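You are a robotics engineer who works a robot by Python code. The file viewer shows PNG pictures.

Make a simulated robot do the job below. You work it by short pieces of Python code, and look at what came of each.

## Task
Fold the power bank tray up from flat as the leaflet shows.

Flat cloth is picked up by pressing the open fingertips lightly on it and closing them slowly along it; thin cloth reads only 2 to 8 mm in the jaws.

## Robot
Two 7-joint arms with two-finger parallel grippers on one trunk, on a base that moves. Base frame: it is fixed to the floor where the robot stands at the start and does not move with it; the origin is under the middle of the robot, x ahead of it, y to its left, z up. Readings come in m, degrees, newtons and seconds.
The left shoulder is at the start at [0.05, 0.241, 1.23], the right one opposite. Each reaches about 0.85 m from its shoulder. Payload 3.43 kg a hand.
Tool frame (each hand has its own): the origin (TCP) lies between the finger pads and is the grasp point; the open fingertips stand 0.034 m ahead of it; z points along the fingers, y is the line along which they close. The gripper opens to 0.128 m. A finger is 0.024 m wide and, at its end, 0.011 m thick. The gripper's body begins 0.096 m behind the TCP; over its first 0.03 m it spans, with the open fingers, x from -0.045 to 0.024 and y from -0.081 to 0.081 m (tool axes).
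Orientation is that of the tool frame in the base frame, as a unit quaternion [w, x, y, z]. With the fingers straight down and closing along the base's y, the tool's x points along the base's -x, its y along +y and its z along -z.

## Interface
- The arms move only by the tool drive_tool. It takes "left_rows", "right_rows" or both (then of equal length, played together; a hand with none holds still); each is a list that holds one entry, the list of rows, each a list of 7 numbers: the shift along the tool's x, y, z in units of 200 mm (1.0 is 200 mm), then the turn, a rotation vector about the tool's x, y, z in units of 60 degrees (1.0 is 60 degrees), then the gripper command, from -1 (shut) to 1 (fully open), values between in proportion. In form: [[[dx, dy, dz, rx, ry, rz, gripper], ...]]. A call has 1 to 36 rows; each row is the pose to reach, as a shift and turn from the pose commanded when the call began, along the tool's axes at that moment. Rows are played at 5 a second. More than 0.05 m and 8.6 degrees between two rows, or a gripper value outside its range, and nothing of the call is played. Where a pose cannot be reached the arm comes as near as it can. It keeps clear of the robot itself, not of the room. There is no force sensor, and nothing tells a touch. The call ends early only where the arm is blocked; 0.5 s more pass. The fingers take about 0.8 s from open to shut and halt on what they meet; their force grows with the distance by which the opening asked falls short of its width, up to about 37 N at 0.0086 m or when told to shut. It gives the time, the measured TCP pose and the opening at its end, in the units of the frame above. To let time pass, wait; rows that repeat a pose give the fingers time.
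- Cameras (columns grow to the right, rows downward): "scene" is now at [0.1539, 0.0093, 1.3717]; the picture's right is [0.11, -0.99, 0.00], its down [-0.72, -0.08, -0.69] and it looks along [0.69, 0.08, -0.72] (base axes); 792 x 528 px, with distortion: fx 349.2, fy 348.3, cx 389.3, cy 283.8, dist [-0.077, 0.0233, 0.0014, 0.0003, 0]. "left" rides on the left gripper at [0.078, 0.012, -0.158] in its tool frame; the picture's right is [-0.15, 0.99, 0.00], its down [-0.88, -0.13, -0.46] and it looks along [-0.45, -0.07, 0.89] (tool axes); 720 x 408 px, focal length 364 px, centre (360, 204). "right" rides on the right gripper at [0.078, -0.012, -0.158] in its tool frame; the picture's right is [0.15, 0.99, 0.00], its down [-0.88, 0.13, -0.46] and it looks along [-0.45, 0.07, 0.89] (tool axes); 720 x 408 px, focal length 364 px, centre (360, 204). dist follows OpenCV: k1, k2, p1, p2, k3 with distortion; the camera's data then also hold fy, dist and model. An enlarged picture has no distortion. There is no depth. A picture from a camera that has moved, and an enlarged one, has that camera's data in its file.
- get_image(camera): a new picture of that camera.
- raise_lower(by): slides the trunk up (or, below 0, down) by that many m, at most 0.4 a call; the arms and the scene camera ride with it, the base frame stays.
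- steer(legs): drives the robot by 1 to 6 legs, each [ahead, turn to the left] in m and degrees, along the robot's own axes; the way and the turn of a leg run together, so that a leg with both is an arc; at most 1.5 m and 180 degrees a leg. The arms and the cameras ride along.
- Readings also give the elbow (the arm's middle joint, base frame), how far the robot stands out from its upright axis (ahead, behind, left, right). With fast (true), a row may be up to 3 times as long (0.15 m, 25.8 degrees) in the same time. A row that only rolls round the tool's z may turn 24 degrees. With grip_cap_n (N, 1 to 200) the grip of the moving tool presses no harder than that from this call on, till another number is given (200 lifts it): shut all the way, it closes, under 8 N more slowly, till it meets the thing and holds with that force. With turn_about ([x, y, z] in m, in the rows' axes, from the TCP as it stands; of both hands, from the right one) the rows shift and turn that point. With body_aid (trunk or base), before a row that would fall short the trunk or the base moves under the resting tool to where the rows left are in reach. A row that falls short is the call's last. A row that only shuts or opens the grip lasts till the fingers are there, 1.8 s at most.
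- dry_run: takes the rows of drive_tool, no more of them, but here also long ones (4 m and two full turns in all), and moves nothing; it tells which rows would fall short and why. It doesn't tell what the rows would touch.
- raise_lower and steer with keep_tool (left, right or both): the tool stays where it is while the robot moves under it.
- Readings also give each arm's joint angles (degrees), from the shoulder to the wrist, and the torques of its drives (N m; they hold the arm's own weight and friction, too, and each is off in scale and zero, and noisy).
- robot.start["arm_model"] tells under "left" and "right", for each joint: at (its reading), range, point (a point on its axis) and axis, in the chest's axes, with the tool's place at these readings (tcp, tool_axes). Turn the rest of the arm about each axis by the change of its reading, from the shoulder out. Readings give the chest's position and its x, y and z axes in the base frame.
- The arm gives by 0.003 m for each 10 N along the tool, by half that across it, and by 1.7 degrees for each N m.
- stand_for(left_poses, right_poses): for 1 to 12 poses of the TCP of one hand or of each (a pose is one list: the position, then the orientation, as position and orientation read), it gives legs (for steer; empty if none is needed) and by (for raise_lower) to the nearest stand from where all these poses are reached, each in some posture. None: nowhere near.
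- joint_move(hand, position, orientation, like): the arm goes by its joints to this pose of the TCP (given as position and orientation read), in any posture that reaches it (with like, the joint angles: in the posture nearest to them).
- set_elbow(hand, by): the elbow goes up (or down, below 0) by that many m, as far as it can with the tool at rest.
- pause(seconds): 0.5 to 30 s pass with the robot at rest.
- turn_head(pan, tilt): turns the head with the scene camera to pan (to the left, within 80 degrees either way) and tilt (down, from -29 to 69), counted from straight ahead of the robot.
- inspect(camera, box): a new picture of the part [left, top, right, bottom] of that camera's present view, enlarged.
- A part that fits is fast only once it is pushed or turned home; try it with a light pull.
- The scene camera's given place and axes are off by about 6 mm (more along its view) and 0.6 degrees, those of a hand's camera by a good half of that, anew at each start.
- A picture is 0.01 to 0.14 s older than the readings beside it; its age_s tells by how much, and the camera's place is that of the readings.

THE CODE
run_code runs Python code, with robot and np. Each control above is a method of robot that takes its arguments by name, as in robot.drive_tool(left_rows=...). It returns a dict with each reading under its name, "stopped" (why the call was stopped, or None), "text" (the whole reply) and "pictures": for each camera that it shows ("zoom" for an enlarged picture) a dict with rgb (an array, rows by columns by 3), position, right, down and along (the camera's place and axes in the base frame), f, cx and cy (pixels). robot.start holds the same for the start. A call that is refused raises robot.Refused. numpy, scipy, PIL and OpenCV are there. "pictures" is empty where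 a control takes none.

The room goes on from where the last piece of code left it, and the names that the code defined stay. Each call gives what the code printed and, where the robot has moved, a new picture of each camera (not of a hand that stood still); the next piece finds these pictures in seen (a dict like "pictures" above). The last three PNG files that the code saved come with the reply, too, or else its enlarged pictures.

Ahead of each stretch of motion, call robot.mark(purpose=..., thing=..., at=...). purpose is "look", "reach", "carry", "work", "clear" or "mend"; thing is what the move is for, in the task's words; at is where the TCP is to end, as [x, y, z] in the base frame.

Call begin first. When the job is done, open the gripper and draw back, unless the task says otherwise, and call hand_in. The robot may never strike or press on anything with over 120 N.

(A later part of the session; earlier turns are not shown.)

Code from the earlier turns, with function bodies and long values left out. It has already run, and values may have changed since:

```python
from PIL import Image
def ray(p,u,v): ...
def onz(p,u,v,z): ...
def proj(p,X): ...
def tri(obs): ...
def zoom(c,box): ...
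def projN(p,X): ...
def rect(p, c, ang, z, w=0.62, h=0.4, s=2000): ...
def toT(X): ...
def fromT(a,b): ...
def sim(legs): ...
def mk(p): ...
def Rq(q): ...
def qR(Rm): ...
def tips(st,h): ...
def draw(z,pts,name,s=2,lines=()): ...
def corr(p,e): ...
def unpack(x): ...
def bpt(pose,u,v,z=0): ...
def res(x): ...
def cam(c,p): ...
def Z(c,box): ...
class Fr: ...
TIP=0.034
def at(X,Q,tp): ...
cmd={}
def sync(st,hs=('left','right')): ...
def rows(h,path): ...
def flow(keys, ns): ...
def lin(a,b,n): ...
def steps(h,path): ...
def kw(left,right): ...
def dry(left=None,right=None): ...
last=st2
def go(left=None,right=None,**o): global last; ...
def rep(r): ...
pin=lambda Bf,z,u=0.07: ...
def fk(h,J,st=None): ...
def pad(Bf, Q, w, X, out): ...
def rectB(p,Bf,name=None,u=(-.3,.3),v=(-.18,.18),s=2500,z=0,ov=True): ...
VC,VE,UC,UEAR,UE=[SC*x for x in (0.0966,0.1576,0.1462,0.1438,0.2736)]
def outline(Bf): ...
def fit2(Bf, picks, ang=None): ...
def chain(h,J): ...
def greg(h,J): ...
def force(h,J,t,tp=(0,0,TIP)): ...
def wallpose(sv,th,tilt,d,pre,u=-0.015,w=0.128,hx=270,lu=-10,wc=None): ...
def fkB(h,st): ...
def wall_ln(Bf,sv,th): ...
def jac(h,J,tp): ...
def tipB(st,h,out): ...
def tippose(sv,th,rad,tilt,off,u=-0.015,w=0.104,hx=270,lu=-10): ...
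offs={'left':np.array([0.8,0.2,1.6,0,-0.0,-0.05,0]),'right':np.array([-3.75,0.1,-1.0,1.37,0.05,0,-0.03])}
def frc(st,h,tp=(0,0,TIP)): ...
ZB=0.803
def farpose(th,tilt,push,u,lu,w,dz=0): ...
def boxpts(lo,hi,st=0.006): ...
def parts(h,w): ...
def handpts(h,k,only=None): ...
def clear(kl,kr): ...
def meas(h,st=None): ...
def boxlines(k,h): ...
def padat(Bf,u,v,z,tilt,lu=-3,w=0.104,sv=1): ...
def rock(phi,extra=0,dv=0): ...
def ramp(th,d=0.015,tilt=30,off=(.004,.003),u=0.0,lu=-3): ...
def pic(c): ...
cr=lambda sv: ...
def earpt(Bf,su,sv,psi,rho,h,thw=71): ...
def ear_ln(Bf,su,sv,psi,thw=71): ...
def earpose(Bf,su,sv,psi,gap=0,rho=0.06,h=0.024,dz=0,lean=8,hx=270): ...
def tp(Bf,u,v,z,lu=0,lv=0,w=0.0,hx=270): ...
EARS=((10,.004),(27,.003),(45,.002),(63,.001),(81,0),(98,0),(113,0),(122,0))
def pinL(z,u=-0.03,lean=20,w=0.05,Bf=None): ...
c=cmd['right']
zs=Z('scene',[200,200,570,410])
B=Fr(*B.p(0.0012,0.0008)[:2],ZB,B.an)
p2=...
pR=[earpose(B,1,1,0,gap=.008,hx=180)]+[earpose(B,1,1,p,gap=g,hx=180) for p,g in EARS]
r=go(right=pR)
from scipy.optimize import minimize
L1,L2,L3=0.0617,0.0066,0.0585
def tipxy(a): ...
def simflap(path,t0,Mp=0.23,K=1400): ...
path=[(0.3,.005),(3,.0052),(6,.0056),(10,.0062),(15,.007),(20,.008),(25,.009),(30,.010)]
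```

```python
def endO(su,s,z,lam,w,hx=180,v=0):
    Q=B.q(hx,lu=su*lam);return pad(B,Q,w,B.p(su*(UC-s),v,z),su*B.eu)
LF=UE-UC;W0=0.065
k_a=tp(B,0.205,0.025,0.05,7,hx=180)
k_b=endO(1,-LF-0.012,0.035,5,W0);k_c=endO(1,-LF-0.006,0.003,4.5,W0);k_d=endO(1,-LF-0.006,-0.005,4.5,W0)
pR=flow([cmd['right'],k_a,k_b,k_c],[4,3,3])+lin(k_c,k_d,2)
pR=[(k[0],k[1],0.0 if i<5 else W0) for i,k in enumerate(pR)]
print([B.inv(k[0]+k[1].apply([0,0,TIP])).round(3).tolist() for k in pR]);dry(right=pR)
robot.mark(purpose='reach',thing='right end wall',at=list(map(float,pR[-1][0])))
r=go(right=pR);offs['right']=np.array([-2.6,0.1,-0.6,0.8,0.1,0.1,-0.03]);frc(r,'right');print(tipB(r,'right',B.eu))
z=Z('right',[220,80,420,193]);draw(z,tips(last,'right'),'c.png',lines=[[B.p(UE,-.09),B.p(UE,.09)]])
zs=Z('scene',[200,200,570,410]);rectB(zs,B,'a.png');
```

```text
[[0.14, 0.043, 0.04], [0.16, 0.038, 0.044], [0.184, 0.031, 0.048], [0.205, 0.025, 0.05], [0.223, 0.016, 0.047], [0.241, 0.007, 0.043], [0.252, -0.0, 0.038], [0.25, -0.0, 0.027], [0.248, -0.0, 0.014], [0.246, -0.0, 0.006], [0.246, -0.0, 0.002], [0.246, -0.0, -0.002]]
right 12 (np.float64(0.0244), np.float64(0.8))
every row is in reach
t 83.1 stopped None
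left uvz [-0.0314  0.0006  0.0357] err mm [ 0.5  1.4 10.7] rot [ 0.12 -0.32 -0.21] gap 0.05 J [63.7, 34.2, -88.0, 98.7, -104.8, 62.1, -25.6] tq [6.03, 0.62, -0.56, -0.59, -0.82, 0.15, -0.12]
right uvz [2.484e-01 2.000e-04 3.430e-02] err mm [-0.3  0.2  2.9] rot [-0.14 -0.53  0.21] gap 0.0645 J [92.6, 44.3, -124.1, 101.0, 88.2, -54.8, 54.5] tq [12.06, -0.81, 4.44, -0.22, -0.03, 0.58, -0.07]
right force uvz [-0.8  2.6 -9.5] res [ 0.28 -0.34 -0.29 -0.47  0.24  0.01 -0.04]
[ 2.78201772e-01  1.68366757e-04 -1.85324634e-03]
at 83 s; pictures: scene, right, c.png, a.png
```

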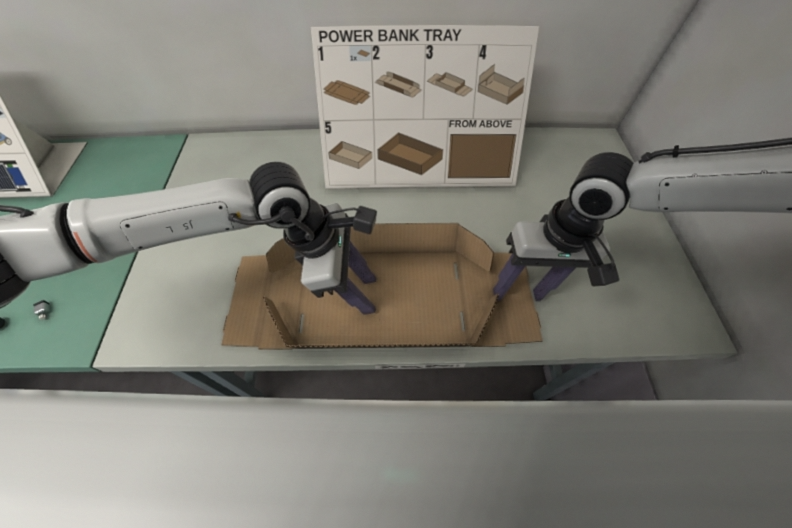

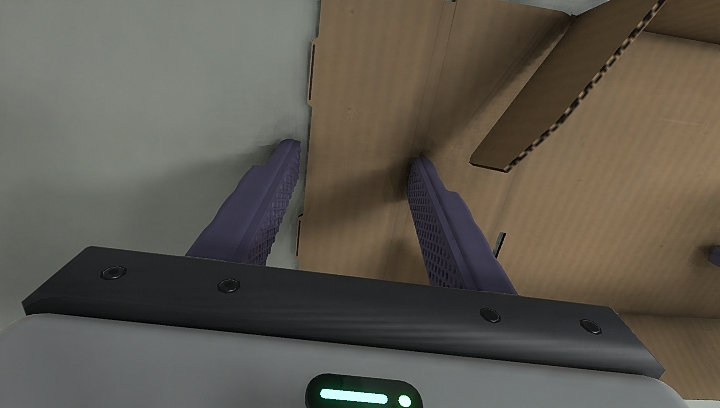

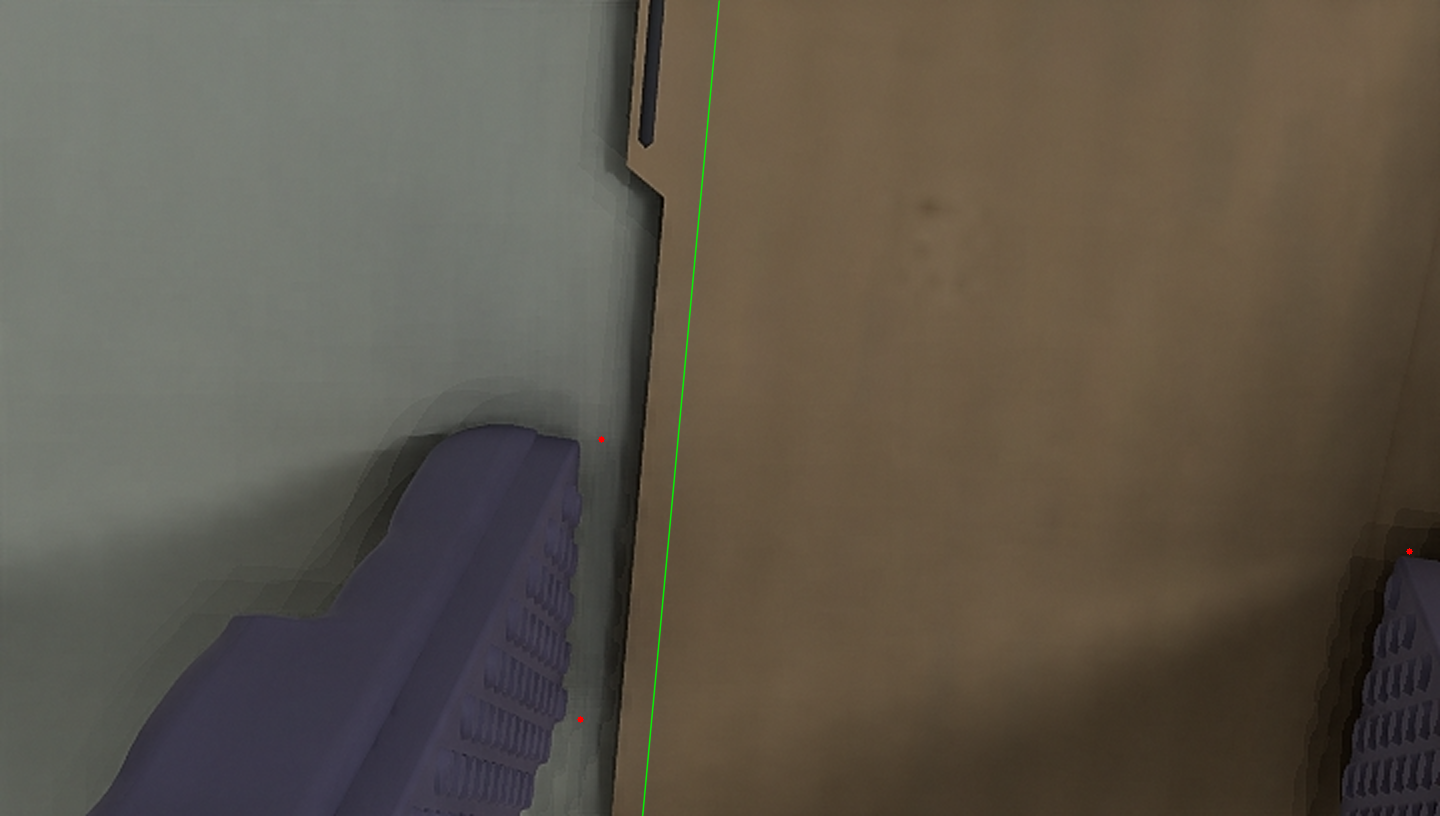

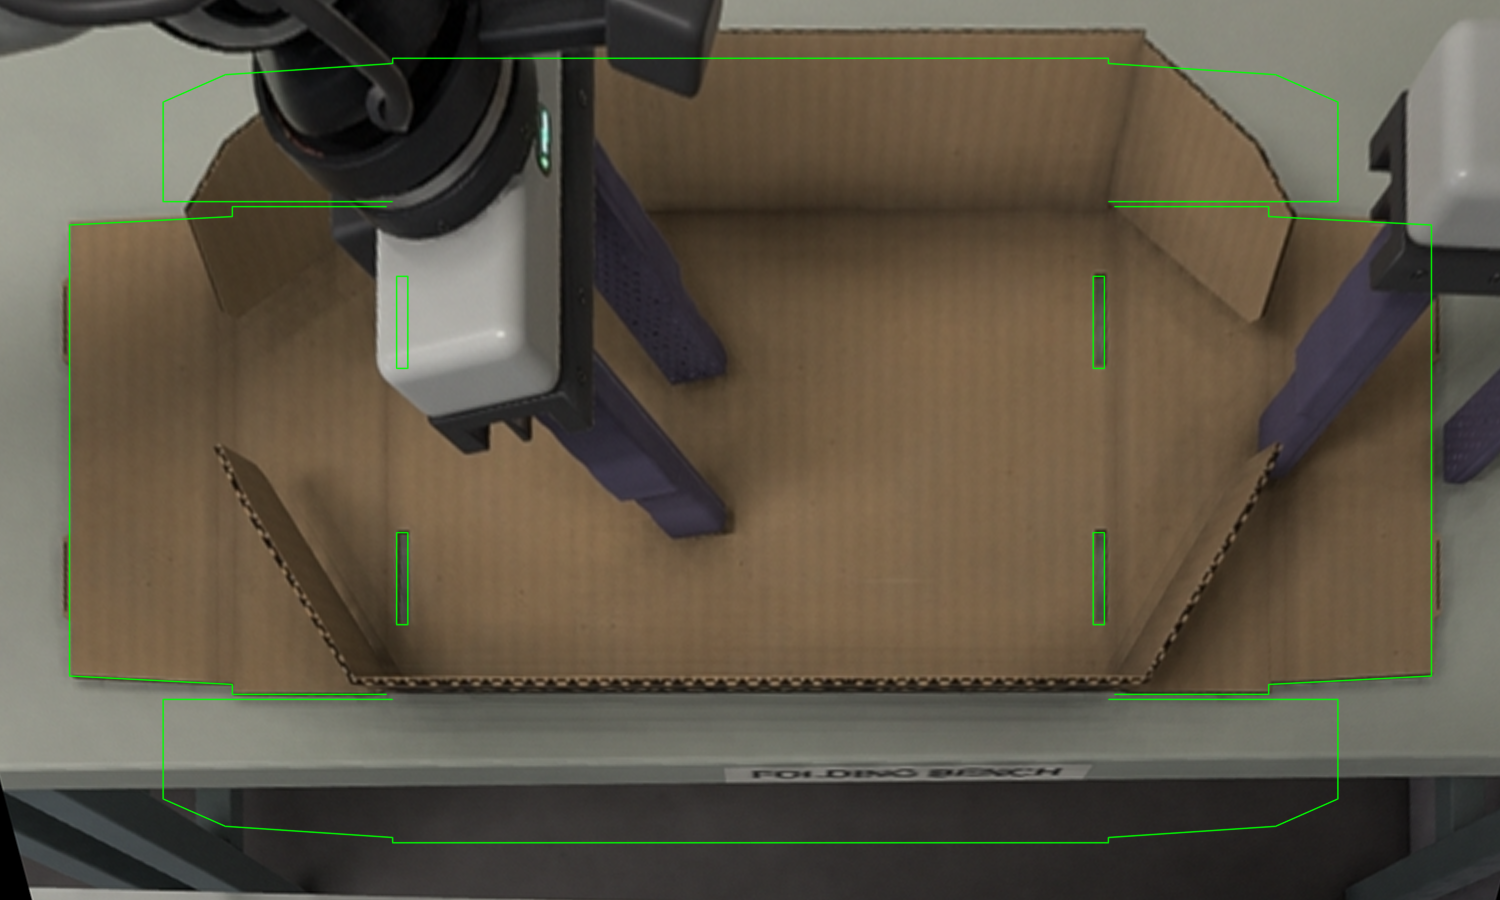

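```python
def chord(su,g,short,lam,w=W0,e=0.0017,hx=180):
    Lc=LF+e-short;g=np.radians(g);return endO(su,-Lc*np.cos(g),-0.0025+Lc*np.sin(g),lam,w,hx)
LIFT=((1.5,.0056,6.5),(4,.0058,9),(6,.006,14),(8,.0064,20),(9.5,.0068,26),(11,.0072,32),(12,.0076,37),(13,.008,41))
pR=[endO(1,-LF-0.001,-0.0045,5.3,W0),endO(1,-LF+0.0028,-0.0042,6,W0),endO(1,-LF+0.0038,-0.0035,6,W0)]+[chord(1,*a) for a in LIFT]
dry(right=pR)
robot.mark(purpose='work',thing='right end wall',at=list(map(float,pR[-1][0])))
r=go(right=pR);frc(r,'right',(0,-W0/2,TIP));print(tipB(r,'right',B.eu))
z=Z('right',[220,80,420,193]);draw(z,tips(last,'right'),'c.png')
zs=Z('scene',[400,190,640,380]);draw(zs,[],'a.png');
```

```text
right 11 (np.float64(0.0073), np.float64(6.0))
every row is in reach
t 85.8 stopped None
left uvz [-0.0312  0.0007  0.0357] err mm [ 0.6  1.5 10.7] rot [ 0.12 -0.32 -0.21] gap 0.05 J [63.8, 34.2, -88.0, 98.8, -104.8, 62.2, -25.5] tq [5.87, 0.23, -0.97, -1.11, -0.88, 0.03, -0.14]
right uvz [0.2605 0.0004 0.0731] err mm [-0.2  0.4  1.5] rot [0.38 0.29 0.39] gap 0.0645 J [76.2, 63.6, -104.9, 91.2, 130.3, -51.4, 1.2] tq [11.27, 1.62, 6.44, 0.09, 0.68, -0.12, -0.02]
right force uvz [-0.2  0.7 -2.2] res [ 0.28 -1.21 -0.06 -1.35  0.17 -0.39 -0.  ]
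[0.26232427 0.00075621 0.02627328]
at 86 s; pictures: scene, right, c.png, a.png
```

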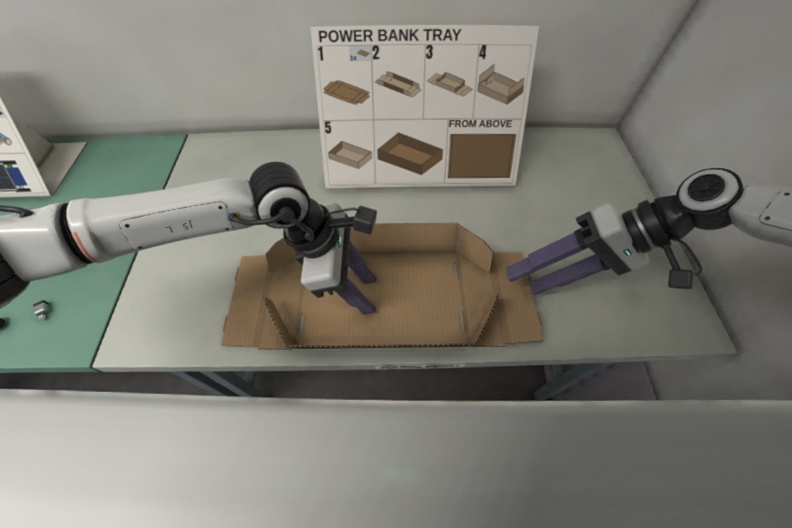

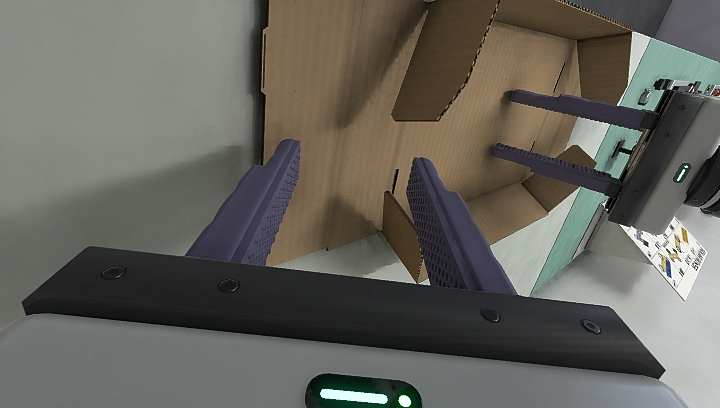

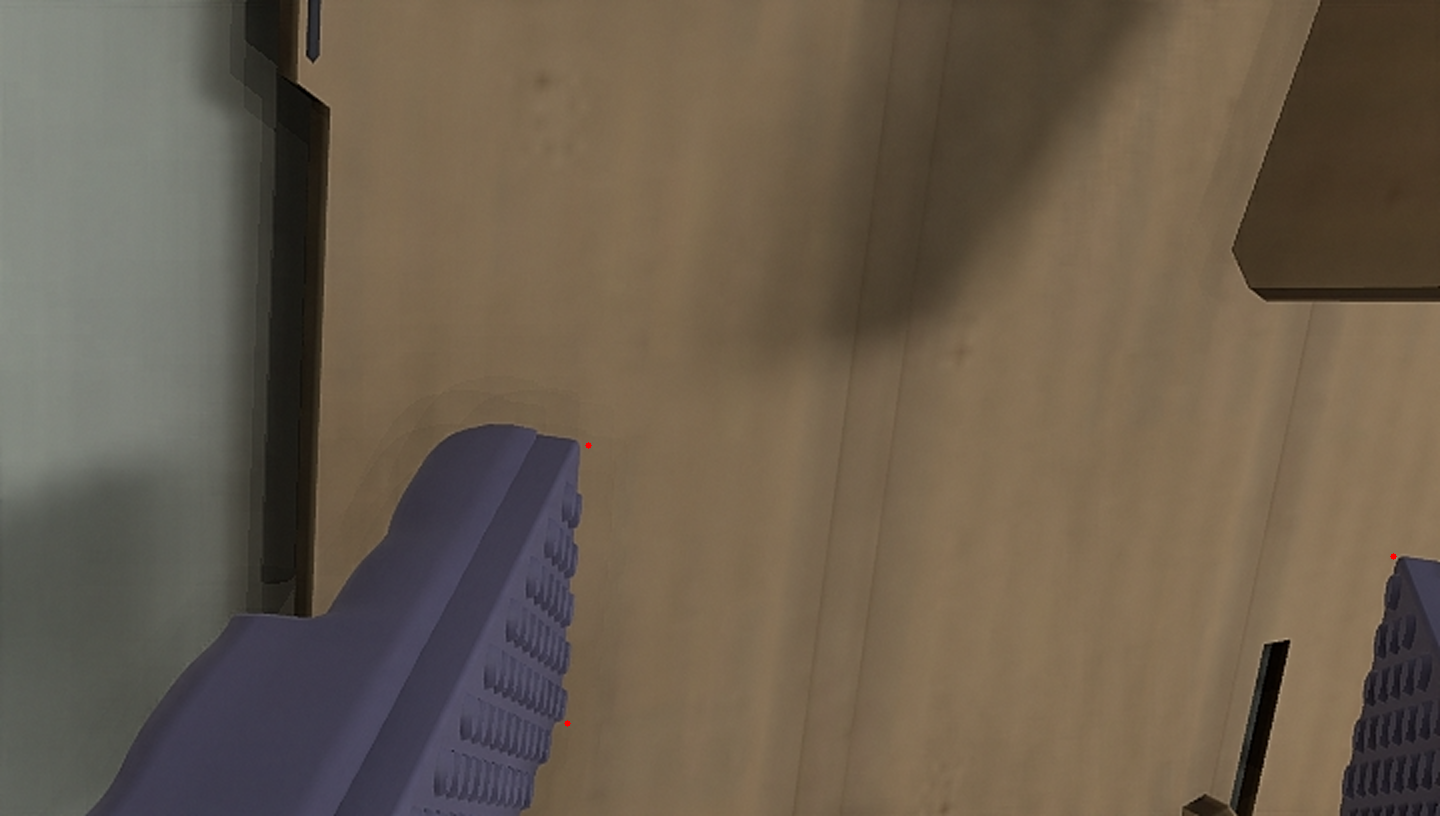

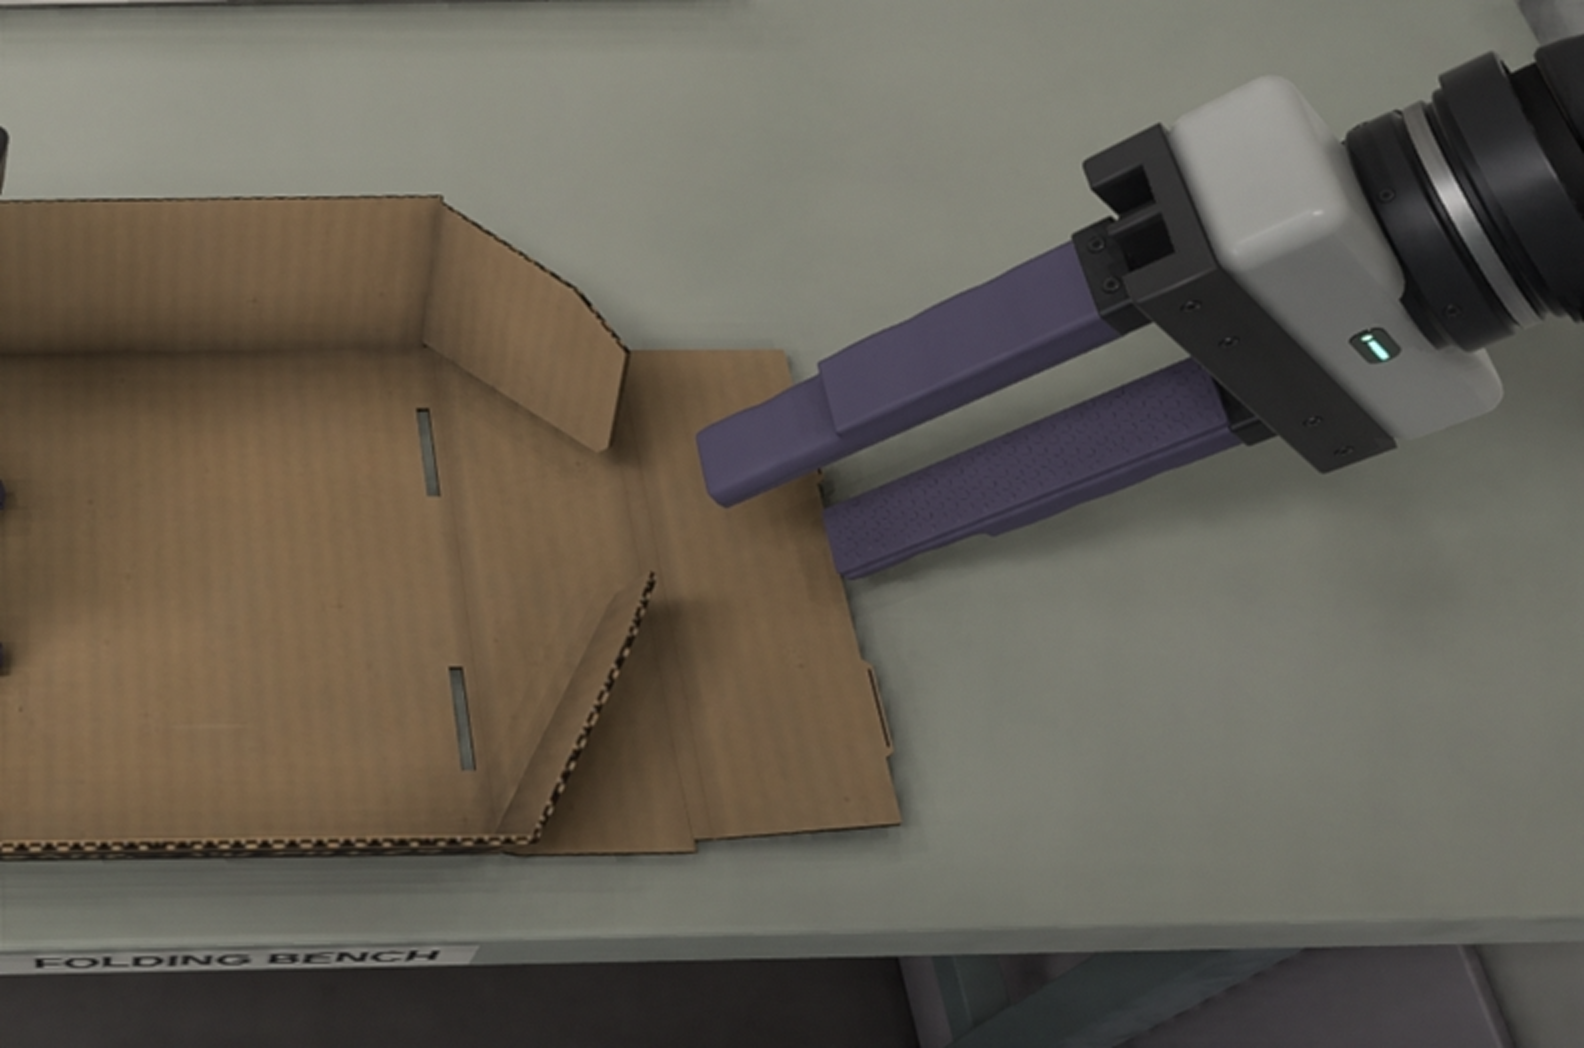

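```python
zs=Z('scene',[440,230,570,370]);a=rectB(zs,B,None,u=(.1,.3),v=(-.12,.12),s=4000)
pr=Z('right',[200,0,460,280]);b=rectB(pr,B,None,u=(.1,.3),v=(-.12,.12),s=4000)
Image.fromarray(np.hstack([a,b])).save('a.png')
z=Z('right',[235,20,305,130]);draw(z,[],'b.png');
```

```text
at 86 s; pictures: a.png, b.png
```

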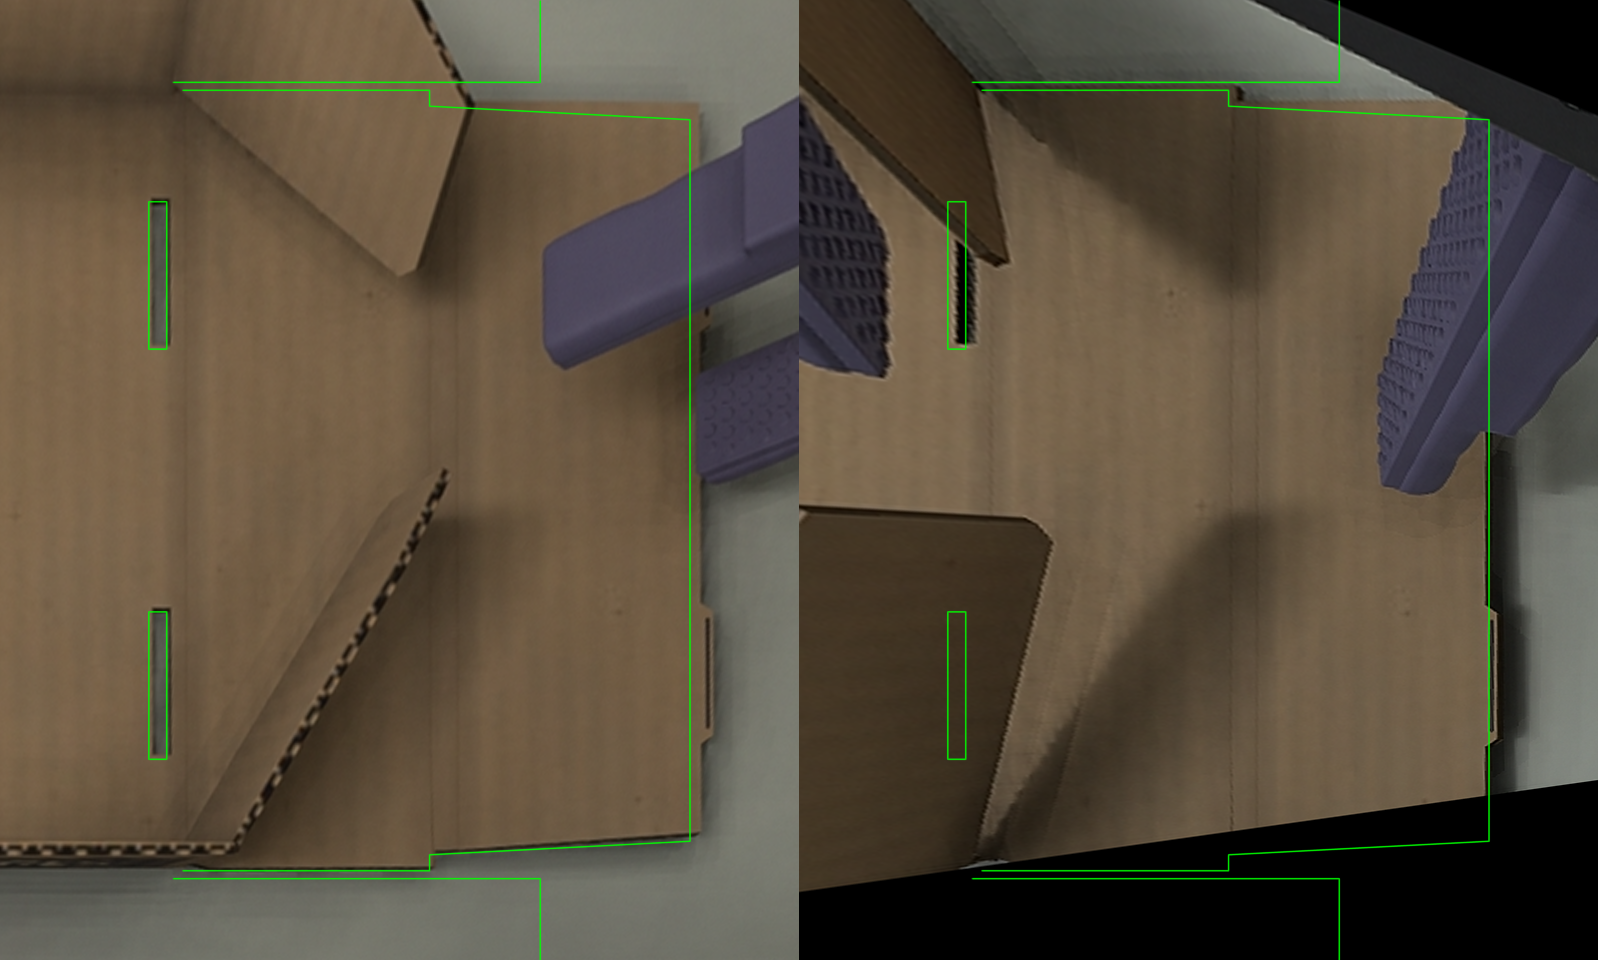

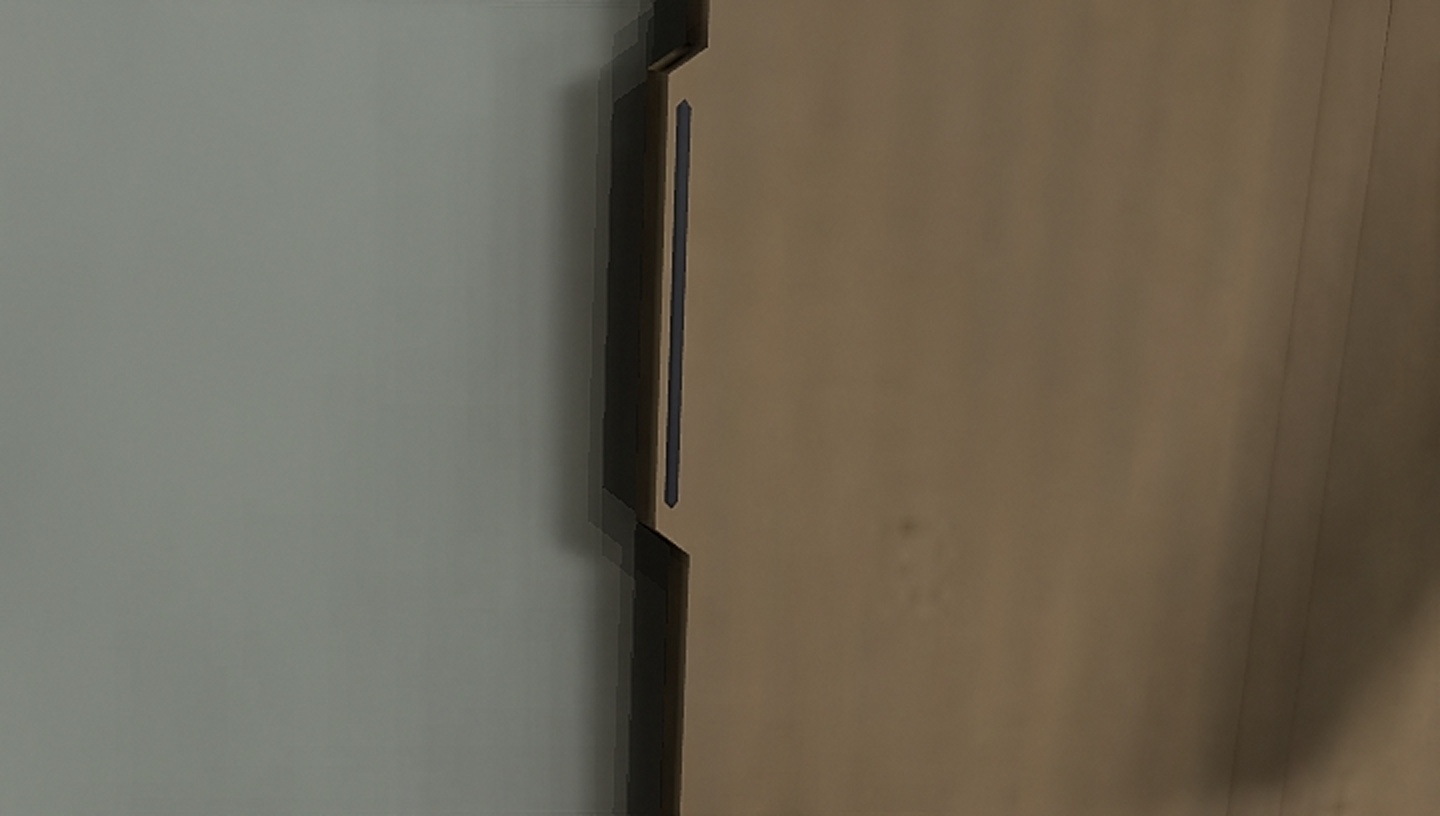

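```python
from scipy.optimize import brentq
def simpad(path,t0,mu,Mp=(0.23,0.2,0.2),K=1400,rest=np.radians([0,2.2,2.2])):
    t0=np.radians(t0);a=rest.copy();d=None;out=[];Mp=np.array(Mp)
    def edge(a): b=a.sum();return tipxy(a)+0.0015*np.array([np.sin(b),-np.cos(b)])+[0,-0.0015]
    for s,z,lam in path:
        l=np.radians(lam);T=np.array([-s,z]);t=np.array([np.sin(l),np.cos(l)]);n=np.array([-np.cos(l),np.sin(l)])
        if d is None or not inc:
            d=(edge(a)-T)@t
            inc=(T-edge(a))@n>0
            if not inc: out.append('free');continue
        def solve(dd):
            X=T+dd*t;f=lambda a:1e3*((Mp*t0*np.log(np.cosh((a-rest)/t0))).sum()+0.5*K*((edge(a)-X)**2).sum())
            aa=minimize(f,a+1e-3,bounds=[(0,1.57)]*3).x;F=K*(X-edge(aa));return aa,F@n,F@t
        aa,N,Tt=solve(d)
        for i in range(400):
            if abs(Tt)<=mu*N: break
            d-=np.sign(Tt)*0.0001;a=aa;aa,N,Tt=solve(d)
            if d<0: break
        a=aa;out.append(f"{np.degrees(a).round(0).astype(int).tolist()} d{d*1e3:.1f} N{N:.1f} {Tt/N:+.2f}")
        if d<0: out.append('OFF');break
    return out
P1=[(-.1270,-.001,16),(-.1245,-.001,16),(-.1228,0.0005,17),(-.1212,.004,20),(-.119,.008,24),(-.116,.012,28),(-.112,.017,32),(-.108,.023,35),(-.104,.032,35),(-.098,.044,35),(-.089,.058,35)]
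for t0,Mp in ((10,(.23,.22,.22)),(25,(.23,.22,.22)),(30,(.23,.1,.1))):
    for mu in (0.4,0.9): print(t0,Mp,mu,' | '.join(simpad(P1,t0,mu,Mp)))
```

```text
10 (0.23, 0.22, 0.22) 0.4 free | [0, 2, 2] d3.3 N1.8 -0.31 | [0, 3, 3] d3.3 N3.8 -0.33 | [1, 4, 4] d3.5 N5.2 -0.40 | [4, 5, 5] d8.9 N3.5 -0.40 | [6, 6, 6] d12.3 N3.0 -0.39 | [8, 7, 7] d15.4 N2.8 -0.40 | [11, 8, 7] d17.6 N2.6 -0.38 | [15, 9, 8] d18.1 N2.6 -0.40 | [21, 9, 8] d18.4 N2.5 -0.40 | [29, 9, 8] d18.7 N2.2 -0.38
10 (0.23, 0.22, 0.22) 0.9 free | [0, 2, 2] d3.3 N1.8 -0.31 | [0, 3, 3] d3.3 N3.8 -0.33 | [1, 4, 4] d3.3 N5.3 -0.40 | [2, 5, 5] d3.3 N6.9 -0.52 | [2, 7, 6] d3.3 N8.8 -0.67 | [1, 10, 10] d3.3 N10.0 -0.88 | [8, 10, 9] d12.6 N5.3 -0.90 | [12, 11, 10] d14.2 N4.5 -0.89 | [18, 11, 10] d15.6 N3.6 -0.89 | [27, 10, 9] d17.0 N2.8 -0.88
25 (0.23, 0.22, 0.22) 0.4 free | [0, 2, 2] d3.3 N1.8 -0.33 | [0, 3, 3] d3.3 N3.8 -0.36 | [2, 5, 4] d8.7 N2.2 -0.40 | [5, 5, 5] d11.6 N1.5 -0.39 | [6, 6, 6] d14.1 N1.3 -0.38 | [8, 8, 7] d16.7 N1.3 -0.38 | [11, 9, 8] d18.3 N1.3 -0.40 | [14, 10, 10] d18.4 N1.4 -0.37 | [18, 12, 11] d18.4 N1.3 -0.07 | [25, 13, 12] d18.4 N1.3 +0.34
25 (0.23, 0.22, 0.22) 0.9 free | [0, 2, 2] d3.3 N1.8 -0.33 | [0, 3, 3] d3.3 N3.8 -0.36 | [0, 5, 5] d3.3 N5.0 -0.45 | [0, 7, 7] d3.3 N6.2 -0.59 | [0, 9, 9] d3.3 N7.6 -0.80 | [4, 10, 10] d11.8 N3.7 -0.90 | [8, 10, 10] d15.9 N2.4 -0.90 | [11, 12, 11] d16.2 N2.2 -0.90 | [16, 14, 13] d16.2 N1.9 -0.79 | [22, 15, 14] d16.2 N1.7 -0.55
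30 (0.23, 0.1, 0.1) 0.4 free | [0, 2, 2] d3.3 N1.7 -0.34 | [0, 3, 3] d3.3 N3.7 -0.38 | [2, 6, 6] d10.1 N1.0 -0.39 | [3, 7, 7] d11.9 N0.8 -0.38 | [4, 9, 8] d13.9 N0.7 -0.38 | [5, 11, 10] d16.0 N0.7 -0.39 | [7, 13, 12] d17.2 N0.7 -0.35 | [9, 15, 13] d17.2 N0.6 +0.12 | [13, 18, 16] d15.9 N0.7 +0.40 | [16, 22, 19] d13.4 N0.9 +0.37
30 (0.23, 0.1, 0.1) 0.9 free | [0, 2, 2] d3.3 N1.7 -0.34 | [0, 3, 3] d3.3 N3.7 -0.38 | [0, 5, 5] d3.3 N4.9 -0.50 | [0, 7, 7] d3.3 N6.0 -0.68 | [0, 11, 11] d8.5 N3.3 -0.90 | [2, 13, 12] d13.5 N1.5 -0.89 | [5, 14, 14] d15.4 N1.1 -0.90 | [7, 17, 15] d15.4 N0.9 -0.68 | [12, 18, 17] d15.4 N0.8 +0.13 | [18, 21, 18] d14.7 N0.8 +0.87
at 86 s; pictures: none, as the robot has not moved
```

```python
P1=[(-.1275,-.002,10),(-.1248,-.0018,10.5),(-.1230,0.0003,12),(-.1212,.004,16),(-.119,.008,21),(-.116,.012,26),(-.112,.017,30),(-.108,.023,33),(-.104,.032,35),(-.098,.044,35),(-.089,.058,35)]
for t0,Mp in ((10,(.23,.22,.22)),(25,(.23,.22,.22)),(30,(.23,.1,.1))):
    for mu in (0.4,0.9): print(t0,Mp,mu,' | '.join(simpad([(s,max(z,-.001),l) for s,z,l in P1],t0,mu,Mp)[3::2]))
pre=[endO(1,s,z,l,W0) for s,z,l in ((-.124,.023,34),(-.132,.017,26),(-.135,.009,18),(-.1345,.002,12),(-.133,-.002,10))]
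pR=pre+[endO(1,s-0.0017,z,l,W0) for s,z,l in P1]
dry(right=pR)
robot.mark(purpose='mend',thing='right end wall',at=list(map(float,pR[-1][0])))
r=go(right=pR);frc(r,'right',(0,-W0/2,TIP));print(tipB(r,'right',B.eu))
zs=Z('scene',[400,170,640,380]);draw(zs,[],'a.png');
```

```text
10 (0.23, 0.22, 0.22) 0.4 [1, 4, 4] d3.1 N5.8 -0.33 | [6, 6, 6] d12.3 N3.4 -0.40 | [11, 8, 7] d17.8 N2.8 -0.39 | [21, 9, 8] d18.4 N2.5 -0.40
10 (0.23, 0.22, 0.22) 0.9 [1, 4, 4] d3.1 N5.8 -0.33 | [2, 7, 6] d3.1 N9.2 -0.62 | [7, 11, 10] d11.4 N6.2 -0.90 | [18, 11, 10] d15.6 N3.6 -0.89
25 (0.23, 0.22, 0.22) 0.4 [0, 5, 5] d3.1 N5.5 -0.37 | [6, 7, 6] d14.4 N1.5 -0.40 | [11, 9, 8] d18.7 N1.3 -0.37 | [19, 12, 11] d18.7 N1.2 +0.10
25 (0.23, 0.22, 0.22) 0.9 [0, 5, 5] d3.1 N5.5 -0.37 | [0, 9, 9] d3.1 N8.0 -0.74 | [8, 11, 10] d15.6 N2.8 -0.90 | [16, 14, 13] d16.2 N1.9 -0.79
30 (0.23, 0.1, 0.1) 0.4 [1, 7, 7] d9.4 N1.9 -0.40 | [4, 9, 9] d14.3 N0.8 -0.38 | [7, 13, 12] d17.4 N0.8 -0.39 | [13, 18, 16] d15.9 N0.7 +0.40
30 (0.23, 0.1, 0.1) 0.9 [0, 5, 5] d3.1 N5.4 -0.42 | [0, 8, 10] d3.1 N7.6 -0.85 | [4, 15, 14] d15.3 N1.2 -0.90 | [12, 18, 17] d15.3 N0.8 +0.08
right 16 (np.float64(0.0166), np.float64(8.0))
every row is in reach
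t 89.3 stopped None
left uvz [-0.0312  0.0007  0.0357] err mm [ 0.6  1.5 10.7] rot [ 0.12 -0.32 -0.21] gap 0.05 J [63.8, 34.2, -88.0, 98.8, -104.8, 62.2, -25.6] tq [6.63, 0.81, -0.68, -0.98, -0.81, 0.02, -0.04]
right uvz [0.2305 0.0003 0.1057] err mm [1.3 0.3 1.2] rot [ 0.08 -0.09  0.13] gap 0.0648 J [85.4, 61.9, -108.1, 100.2, 118.9, -51.1, 20.0] tq [11.87, -0.4, 7.43, 0.59, 0.9, 0.45, -0.08]
right force uvz [-1.5  1.3 -1.5] res [ 0.02 -0.78  0.02 -1.01  0.25 -0.23 -0.04]
[0.23756735 0.00034515 0.05927608]
at 89 s; pictures: scene, right, a.png
```

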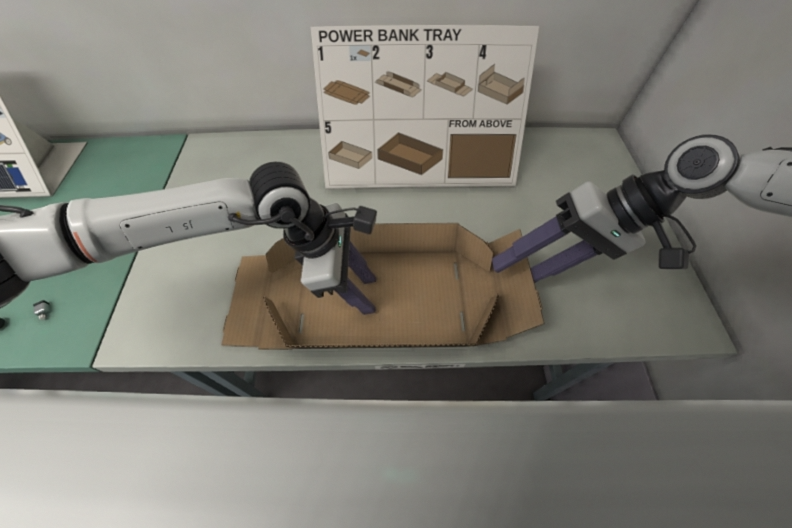

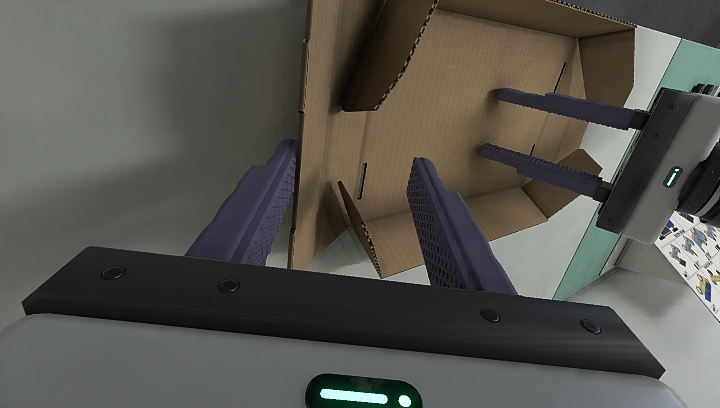

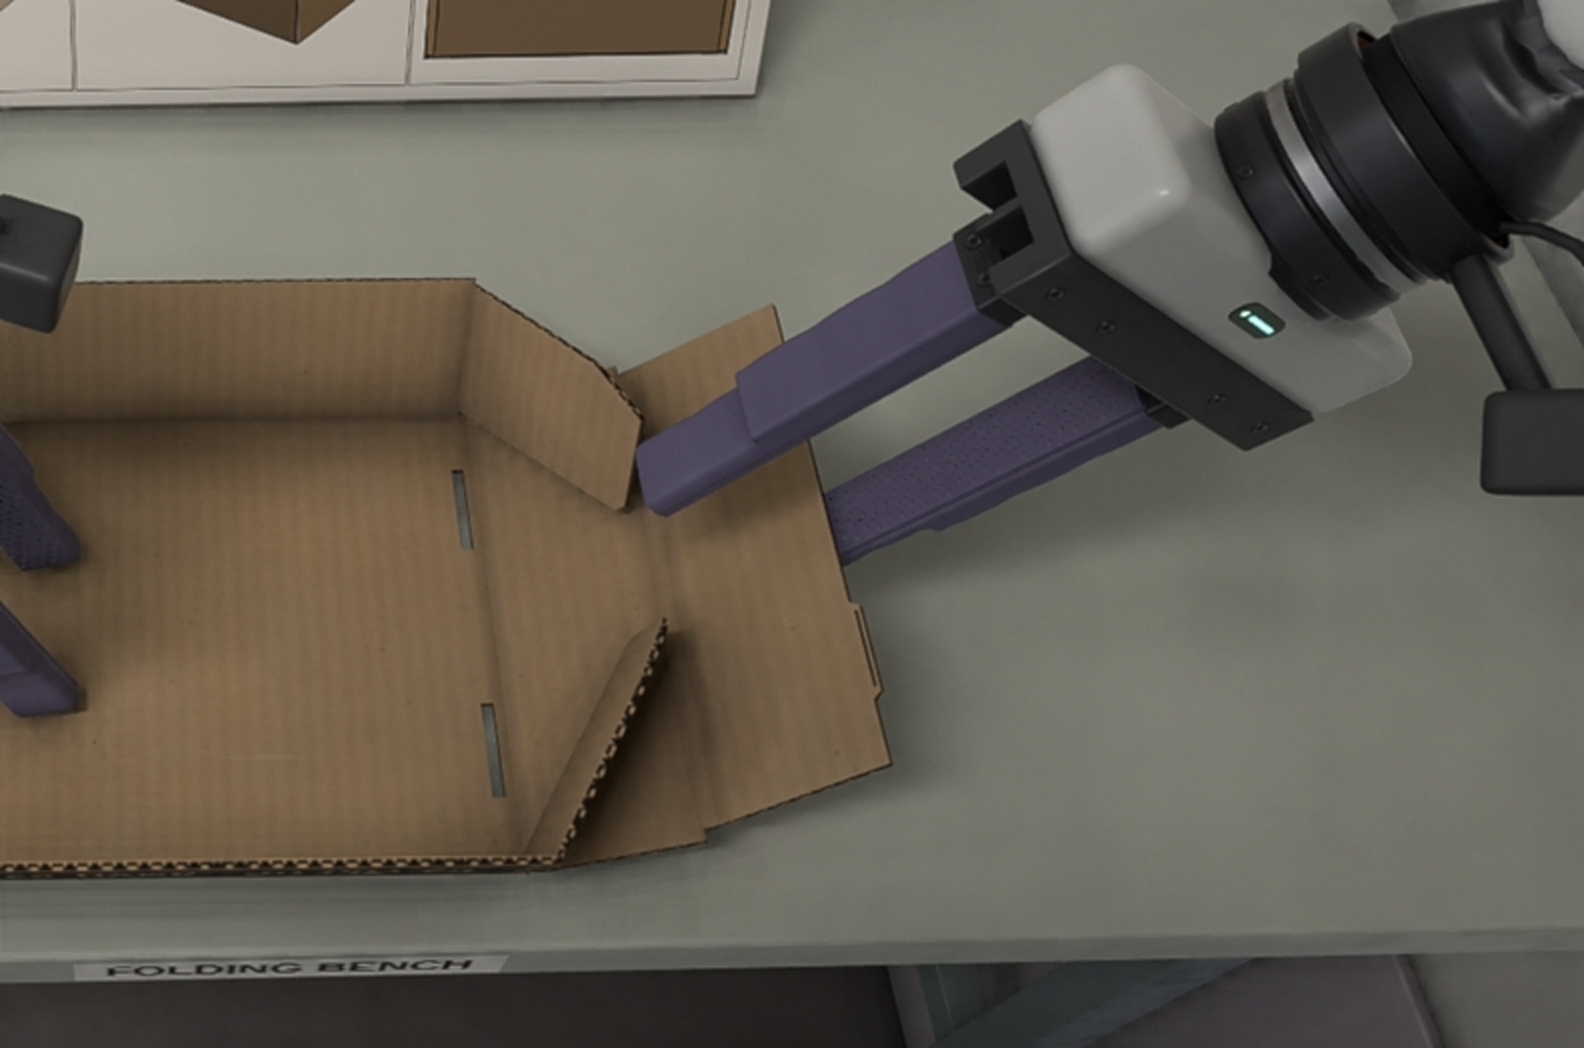

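```python
def onv(p,u,v,vv,su=1):
    o,d=ray(p,u,v);t=(vv-B.inv(o)[1])/(d@B.ev);X=B.inv(o+t*d);return np.array([UC-su*X[0],X[2]]).round(4)
print('outer top',onv(zs,352,421,-0.0975),'inner edge',onv(zs,444.5,382,-0.0902),onv(zs,386,152.5,0.0902))
def flap_ln(su,a):
    c=np.radians(np.cumsum(a));p=np.array([0,-.0015]);P=[p]
    for L,x in zip((L1,L2,L3),c): p=p+L*np.array([-np.cos(x),np.sin(x)]);P.append(p)
    f=lambda q,v:B.p(su*(UC-q[0]),v,q[1])
    return [[f(P[0],-.0975),f(P[1],-.0975),f(P[1],.0975),f(P[0],.0975)],[f(P[2],.0935),f(P[2],-.0935),f(P[3],-.0902),f(P[3],.0902),f(P[2],.0935)]]
draw(zs,[],'a.png',lines=flap_ln(1,(22,12,12)))
z=Z('right',[220,80,420,193]);draw(z,tips(last,'right'),'c.png',lines=flap_ln(1,(22,12,12)));
```

```text
outer top [-0.0542  0.0298] inner edge [-0.0992  0.0767] [-0.099   0.0764]
at 89 s; pictures: a.png, c.png
```

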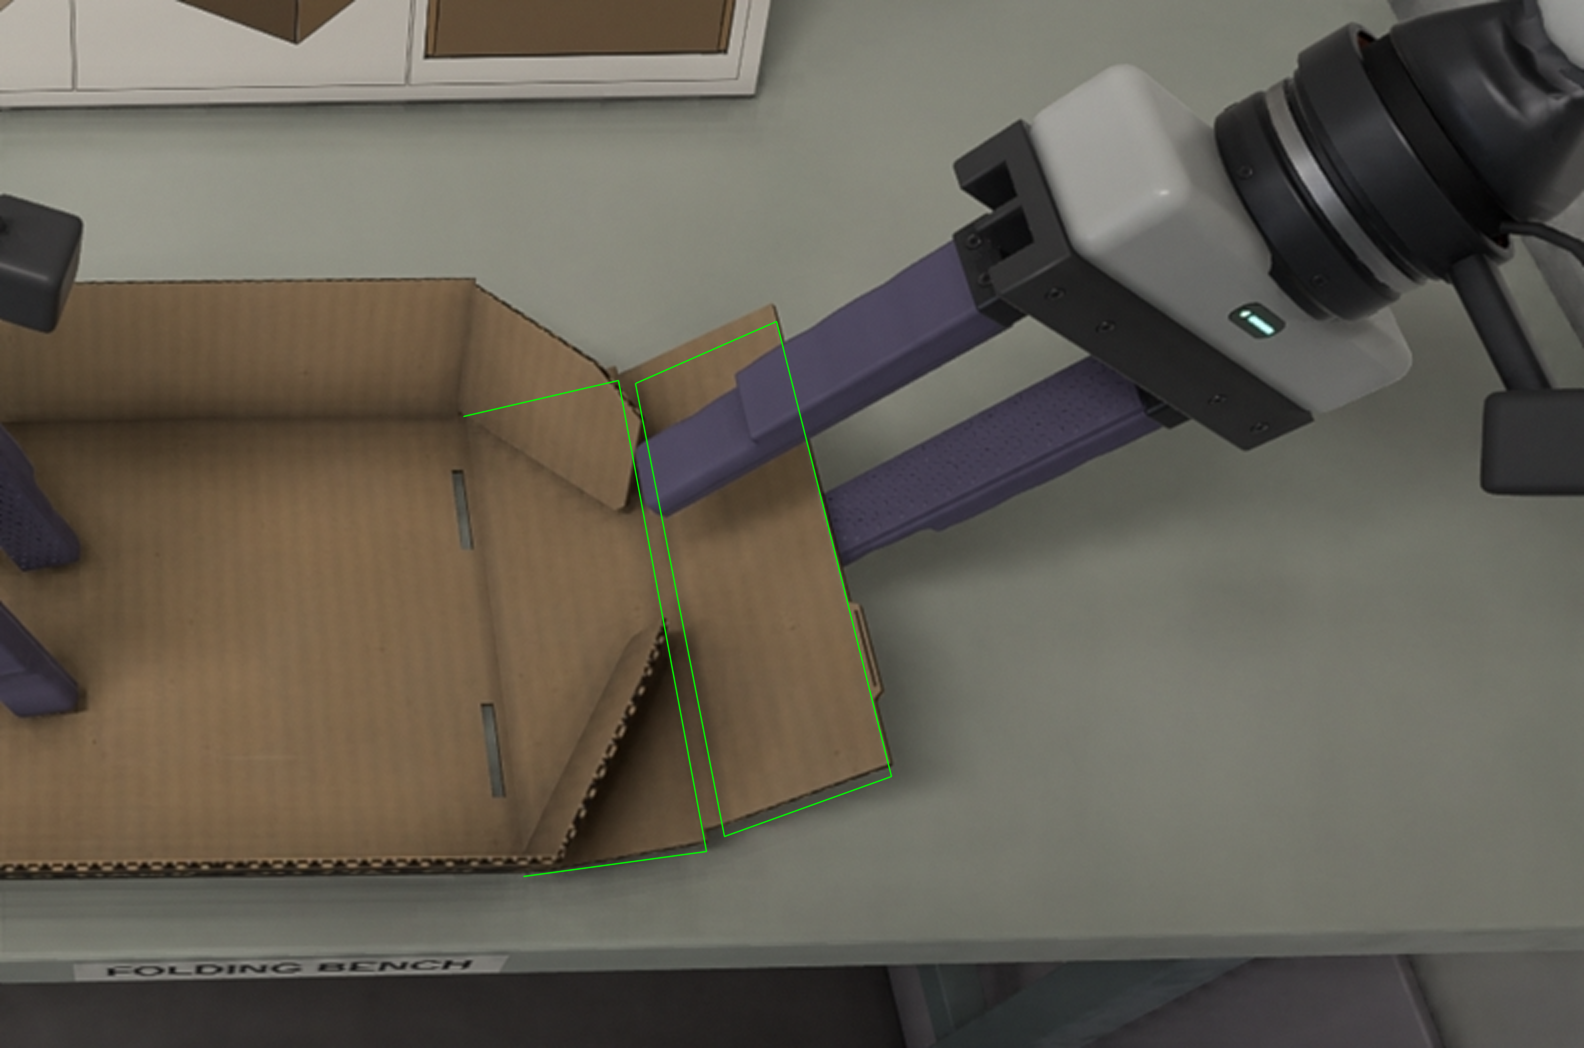

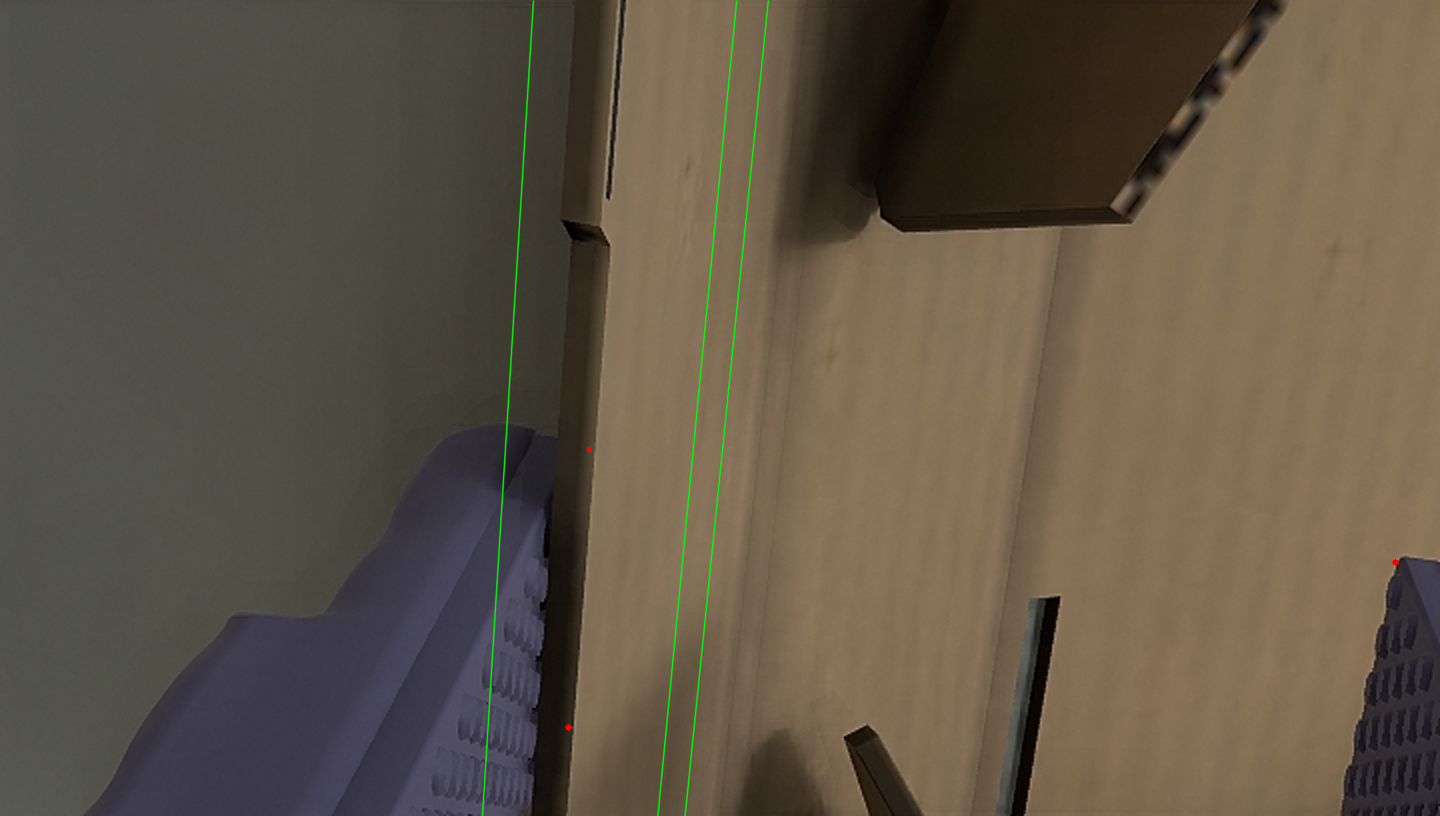

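```python
def polar(su,g,rad,lam,w,hx=180):
    g=np.radians(g);return endO(su,-rad*np.cos(g),-0.0015+rad*np.sin(g),lam,w,hx)
RAISE=((41,.1095,35,.065),(50,.11,35,.065),(59,.11,34,.058),(68,.11,33,.051),(77,.11,32,.044),(85,.11,31,.037),(92,.11,30,.03),(97,.11,30,.03))
pR=[polar(1,*a) for a in RAISE]
print(min(clear(meas('left'),k) for k in pR));dry(right=pR)
robot.mark(purpose='work',thing='right end wall',at=list(map(float,pR[-1][0])))
r=go(right=pR);frc(r,'right',(0,-.015,TIP));print(tipB(r,'right',B.eu))
zs=Z('scene',[390,170,590,370]);draw(zs,[],'a.png',lines=flap_ln(1,(90,8,8)));
draw(pic('right'),[],'b.png');
```

```text
(0.1101, 'cam', 'f1')
right 8 (np.float64(0.0172), np.float64(1.0))
every row is in reach
t 91.3 stopped None
left uvz [-0.0312  0.0008  0.0357] err mm [ 0.6  1.6 10.7] rot [ 0.12 -0.32 -0.21] gap 0.05 J [63.8, 34.2, -88.0, 98.8, -104.8, 62.2, -25.5] tq [6.38, 1.34, -0.74, -1.01, -0.79, 0.04, -0.13]
right uvz [ 0.1371 -0.0006  0.1475] err mm [ 1.  -0.6  2.9] rot [0.46 0.14 0.05] gap 0.0297 J [95.4, 49.3, -111.8, 107.8, 109.4, -48.2, 45.8] tq [11.34, -1.29, 6.86, 1.01, 0.68, 0.58, 0.03]
right force uvz [-2.7  0.1 -4.5] res [-0.66  0.22  0.45 -0.44  0.18 -0.05  0.03]
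[ 0.13289761 -0.00034346  0.11064141]
at 91 s; pictures: scene, right, a.png, b.png
```

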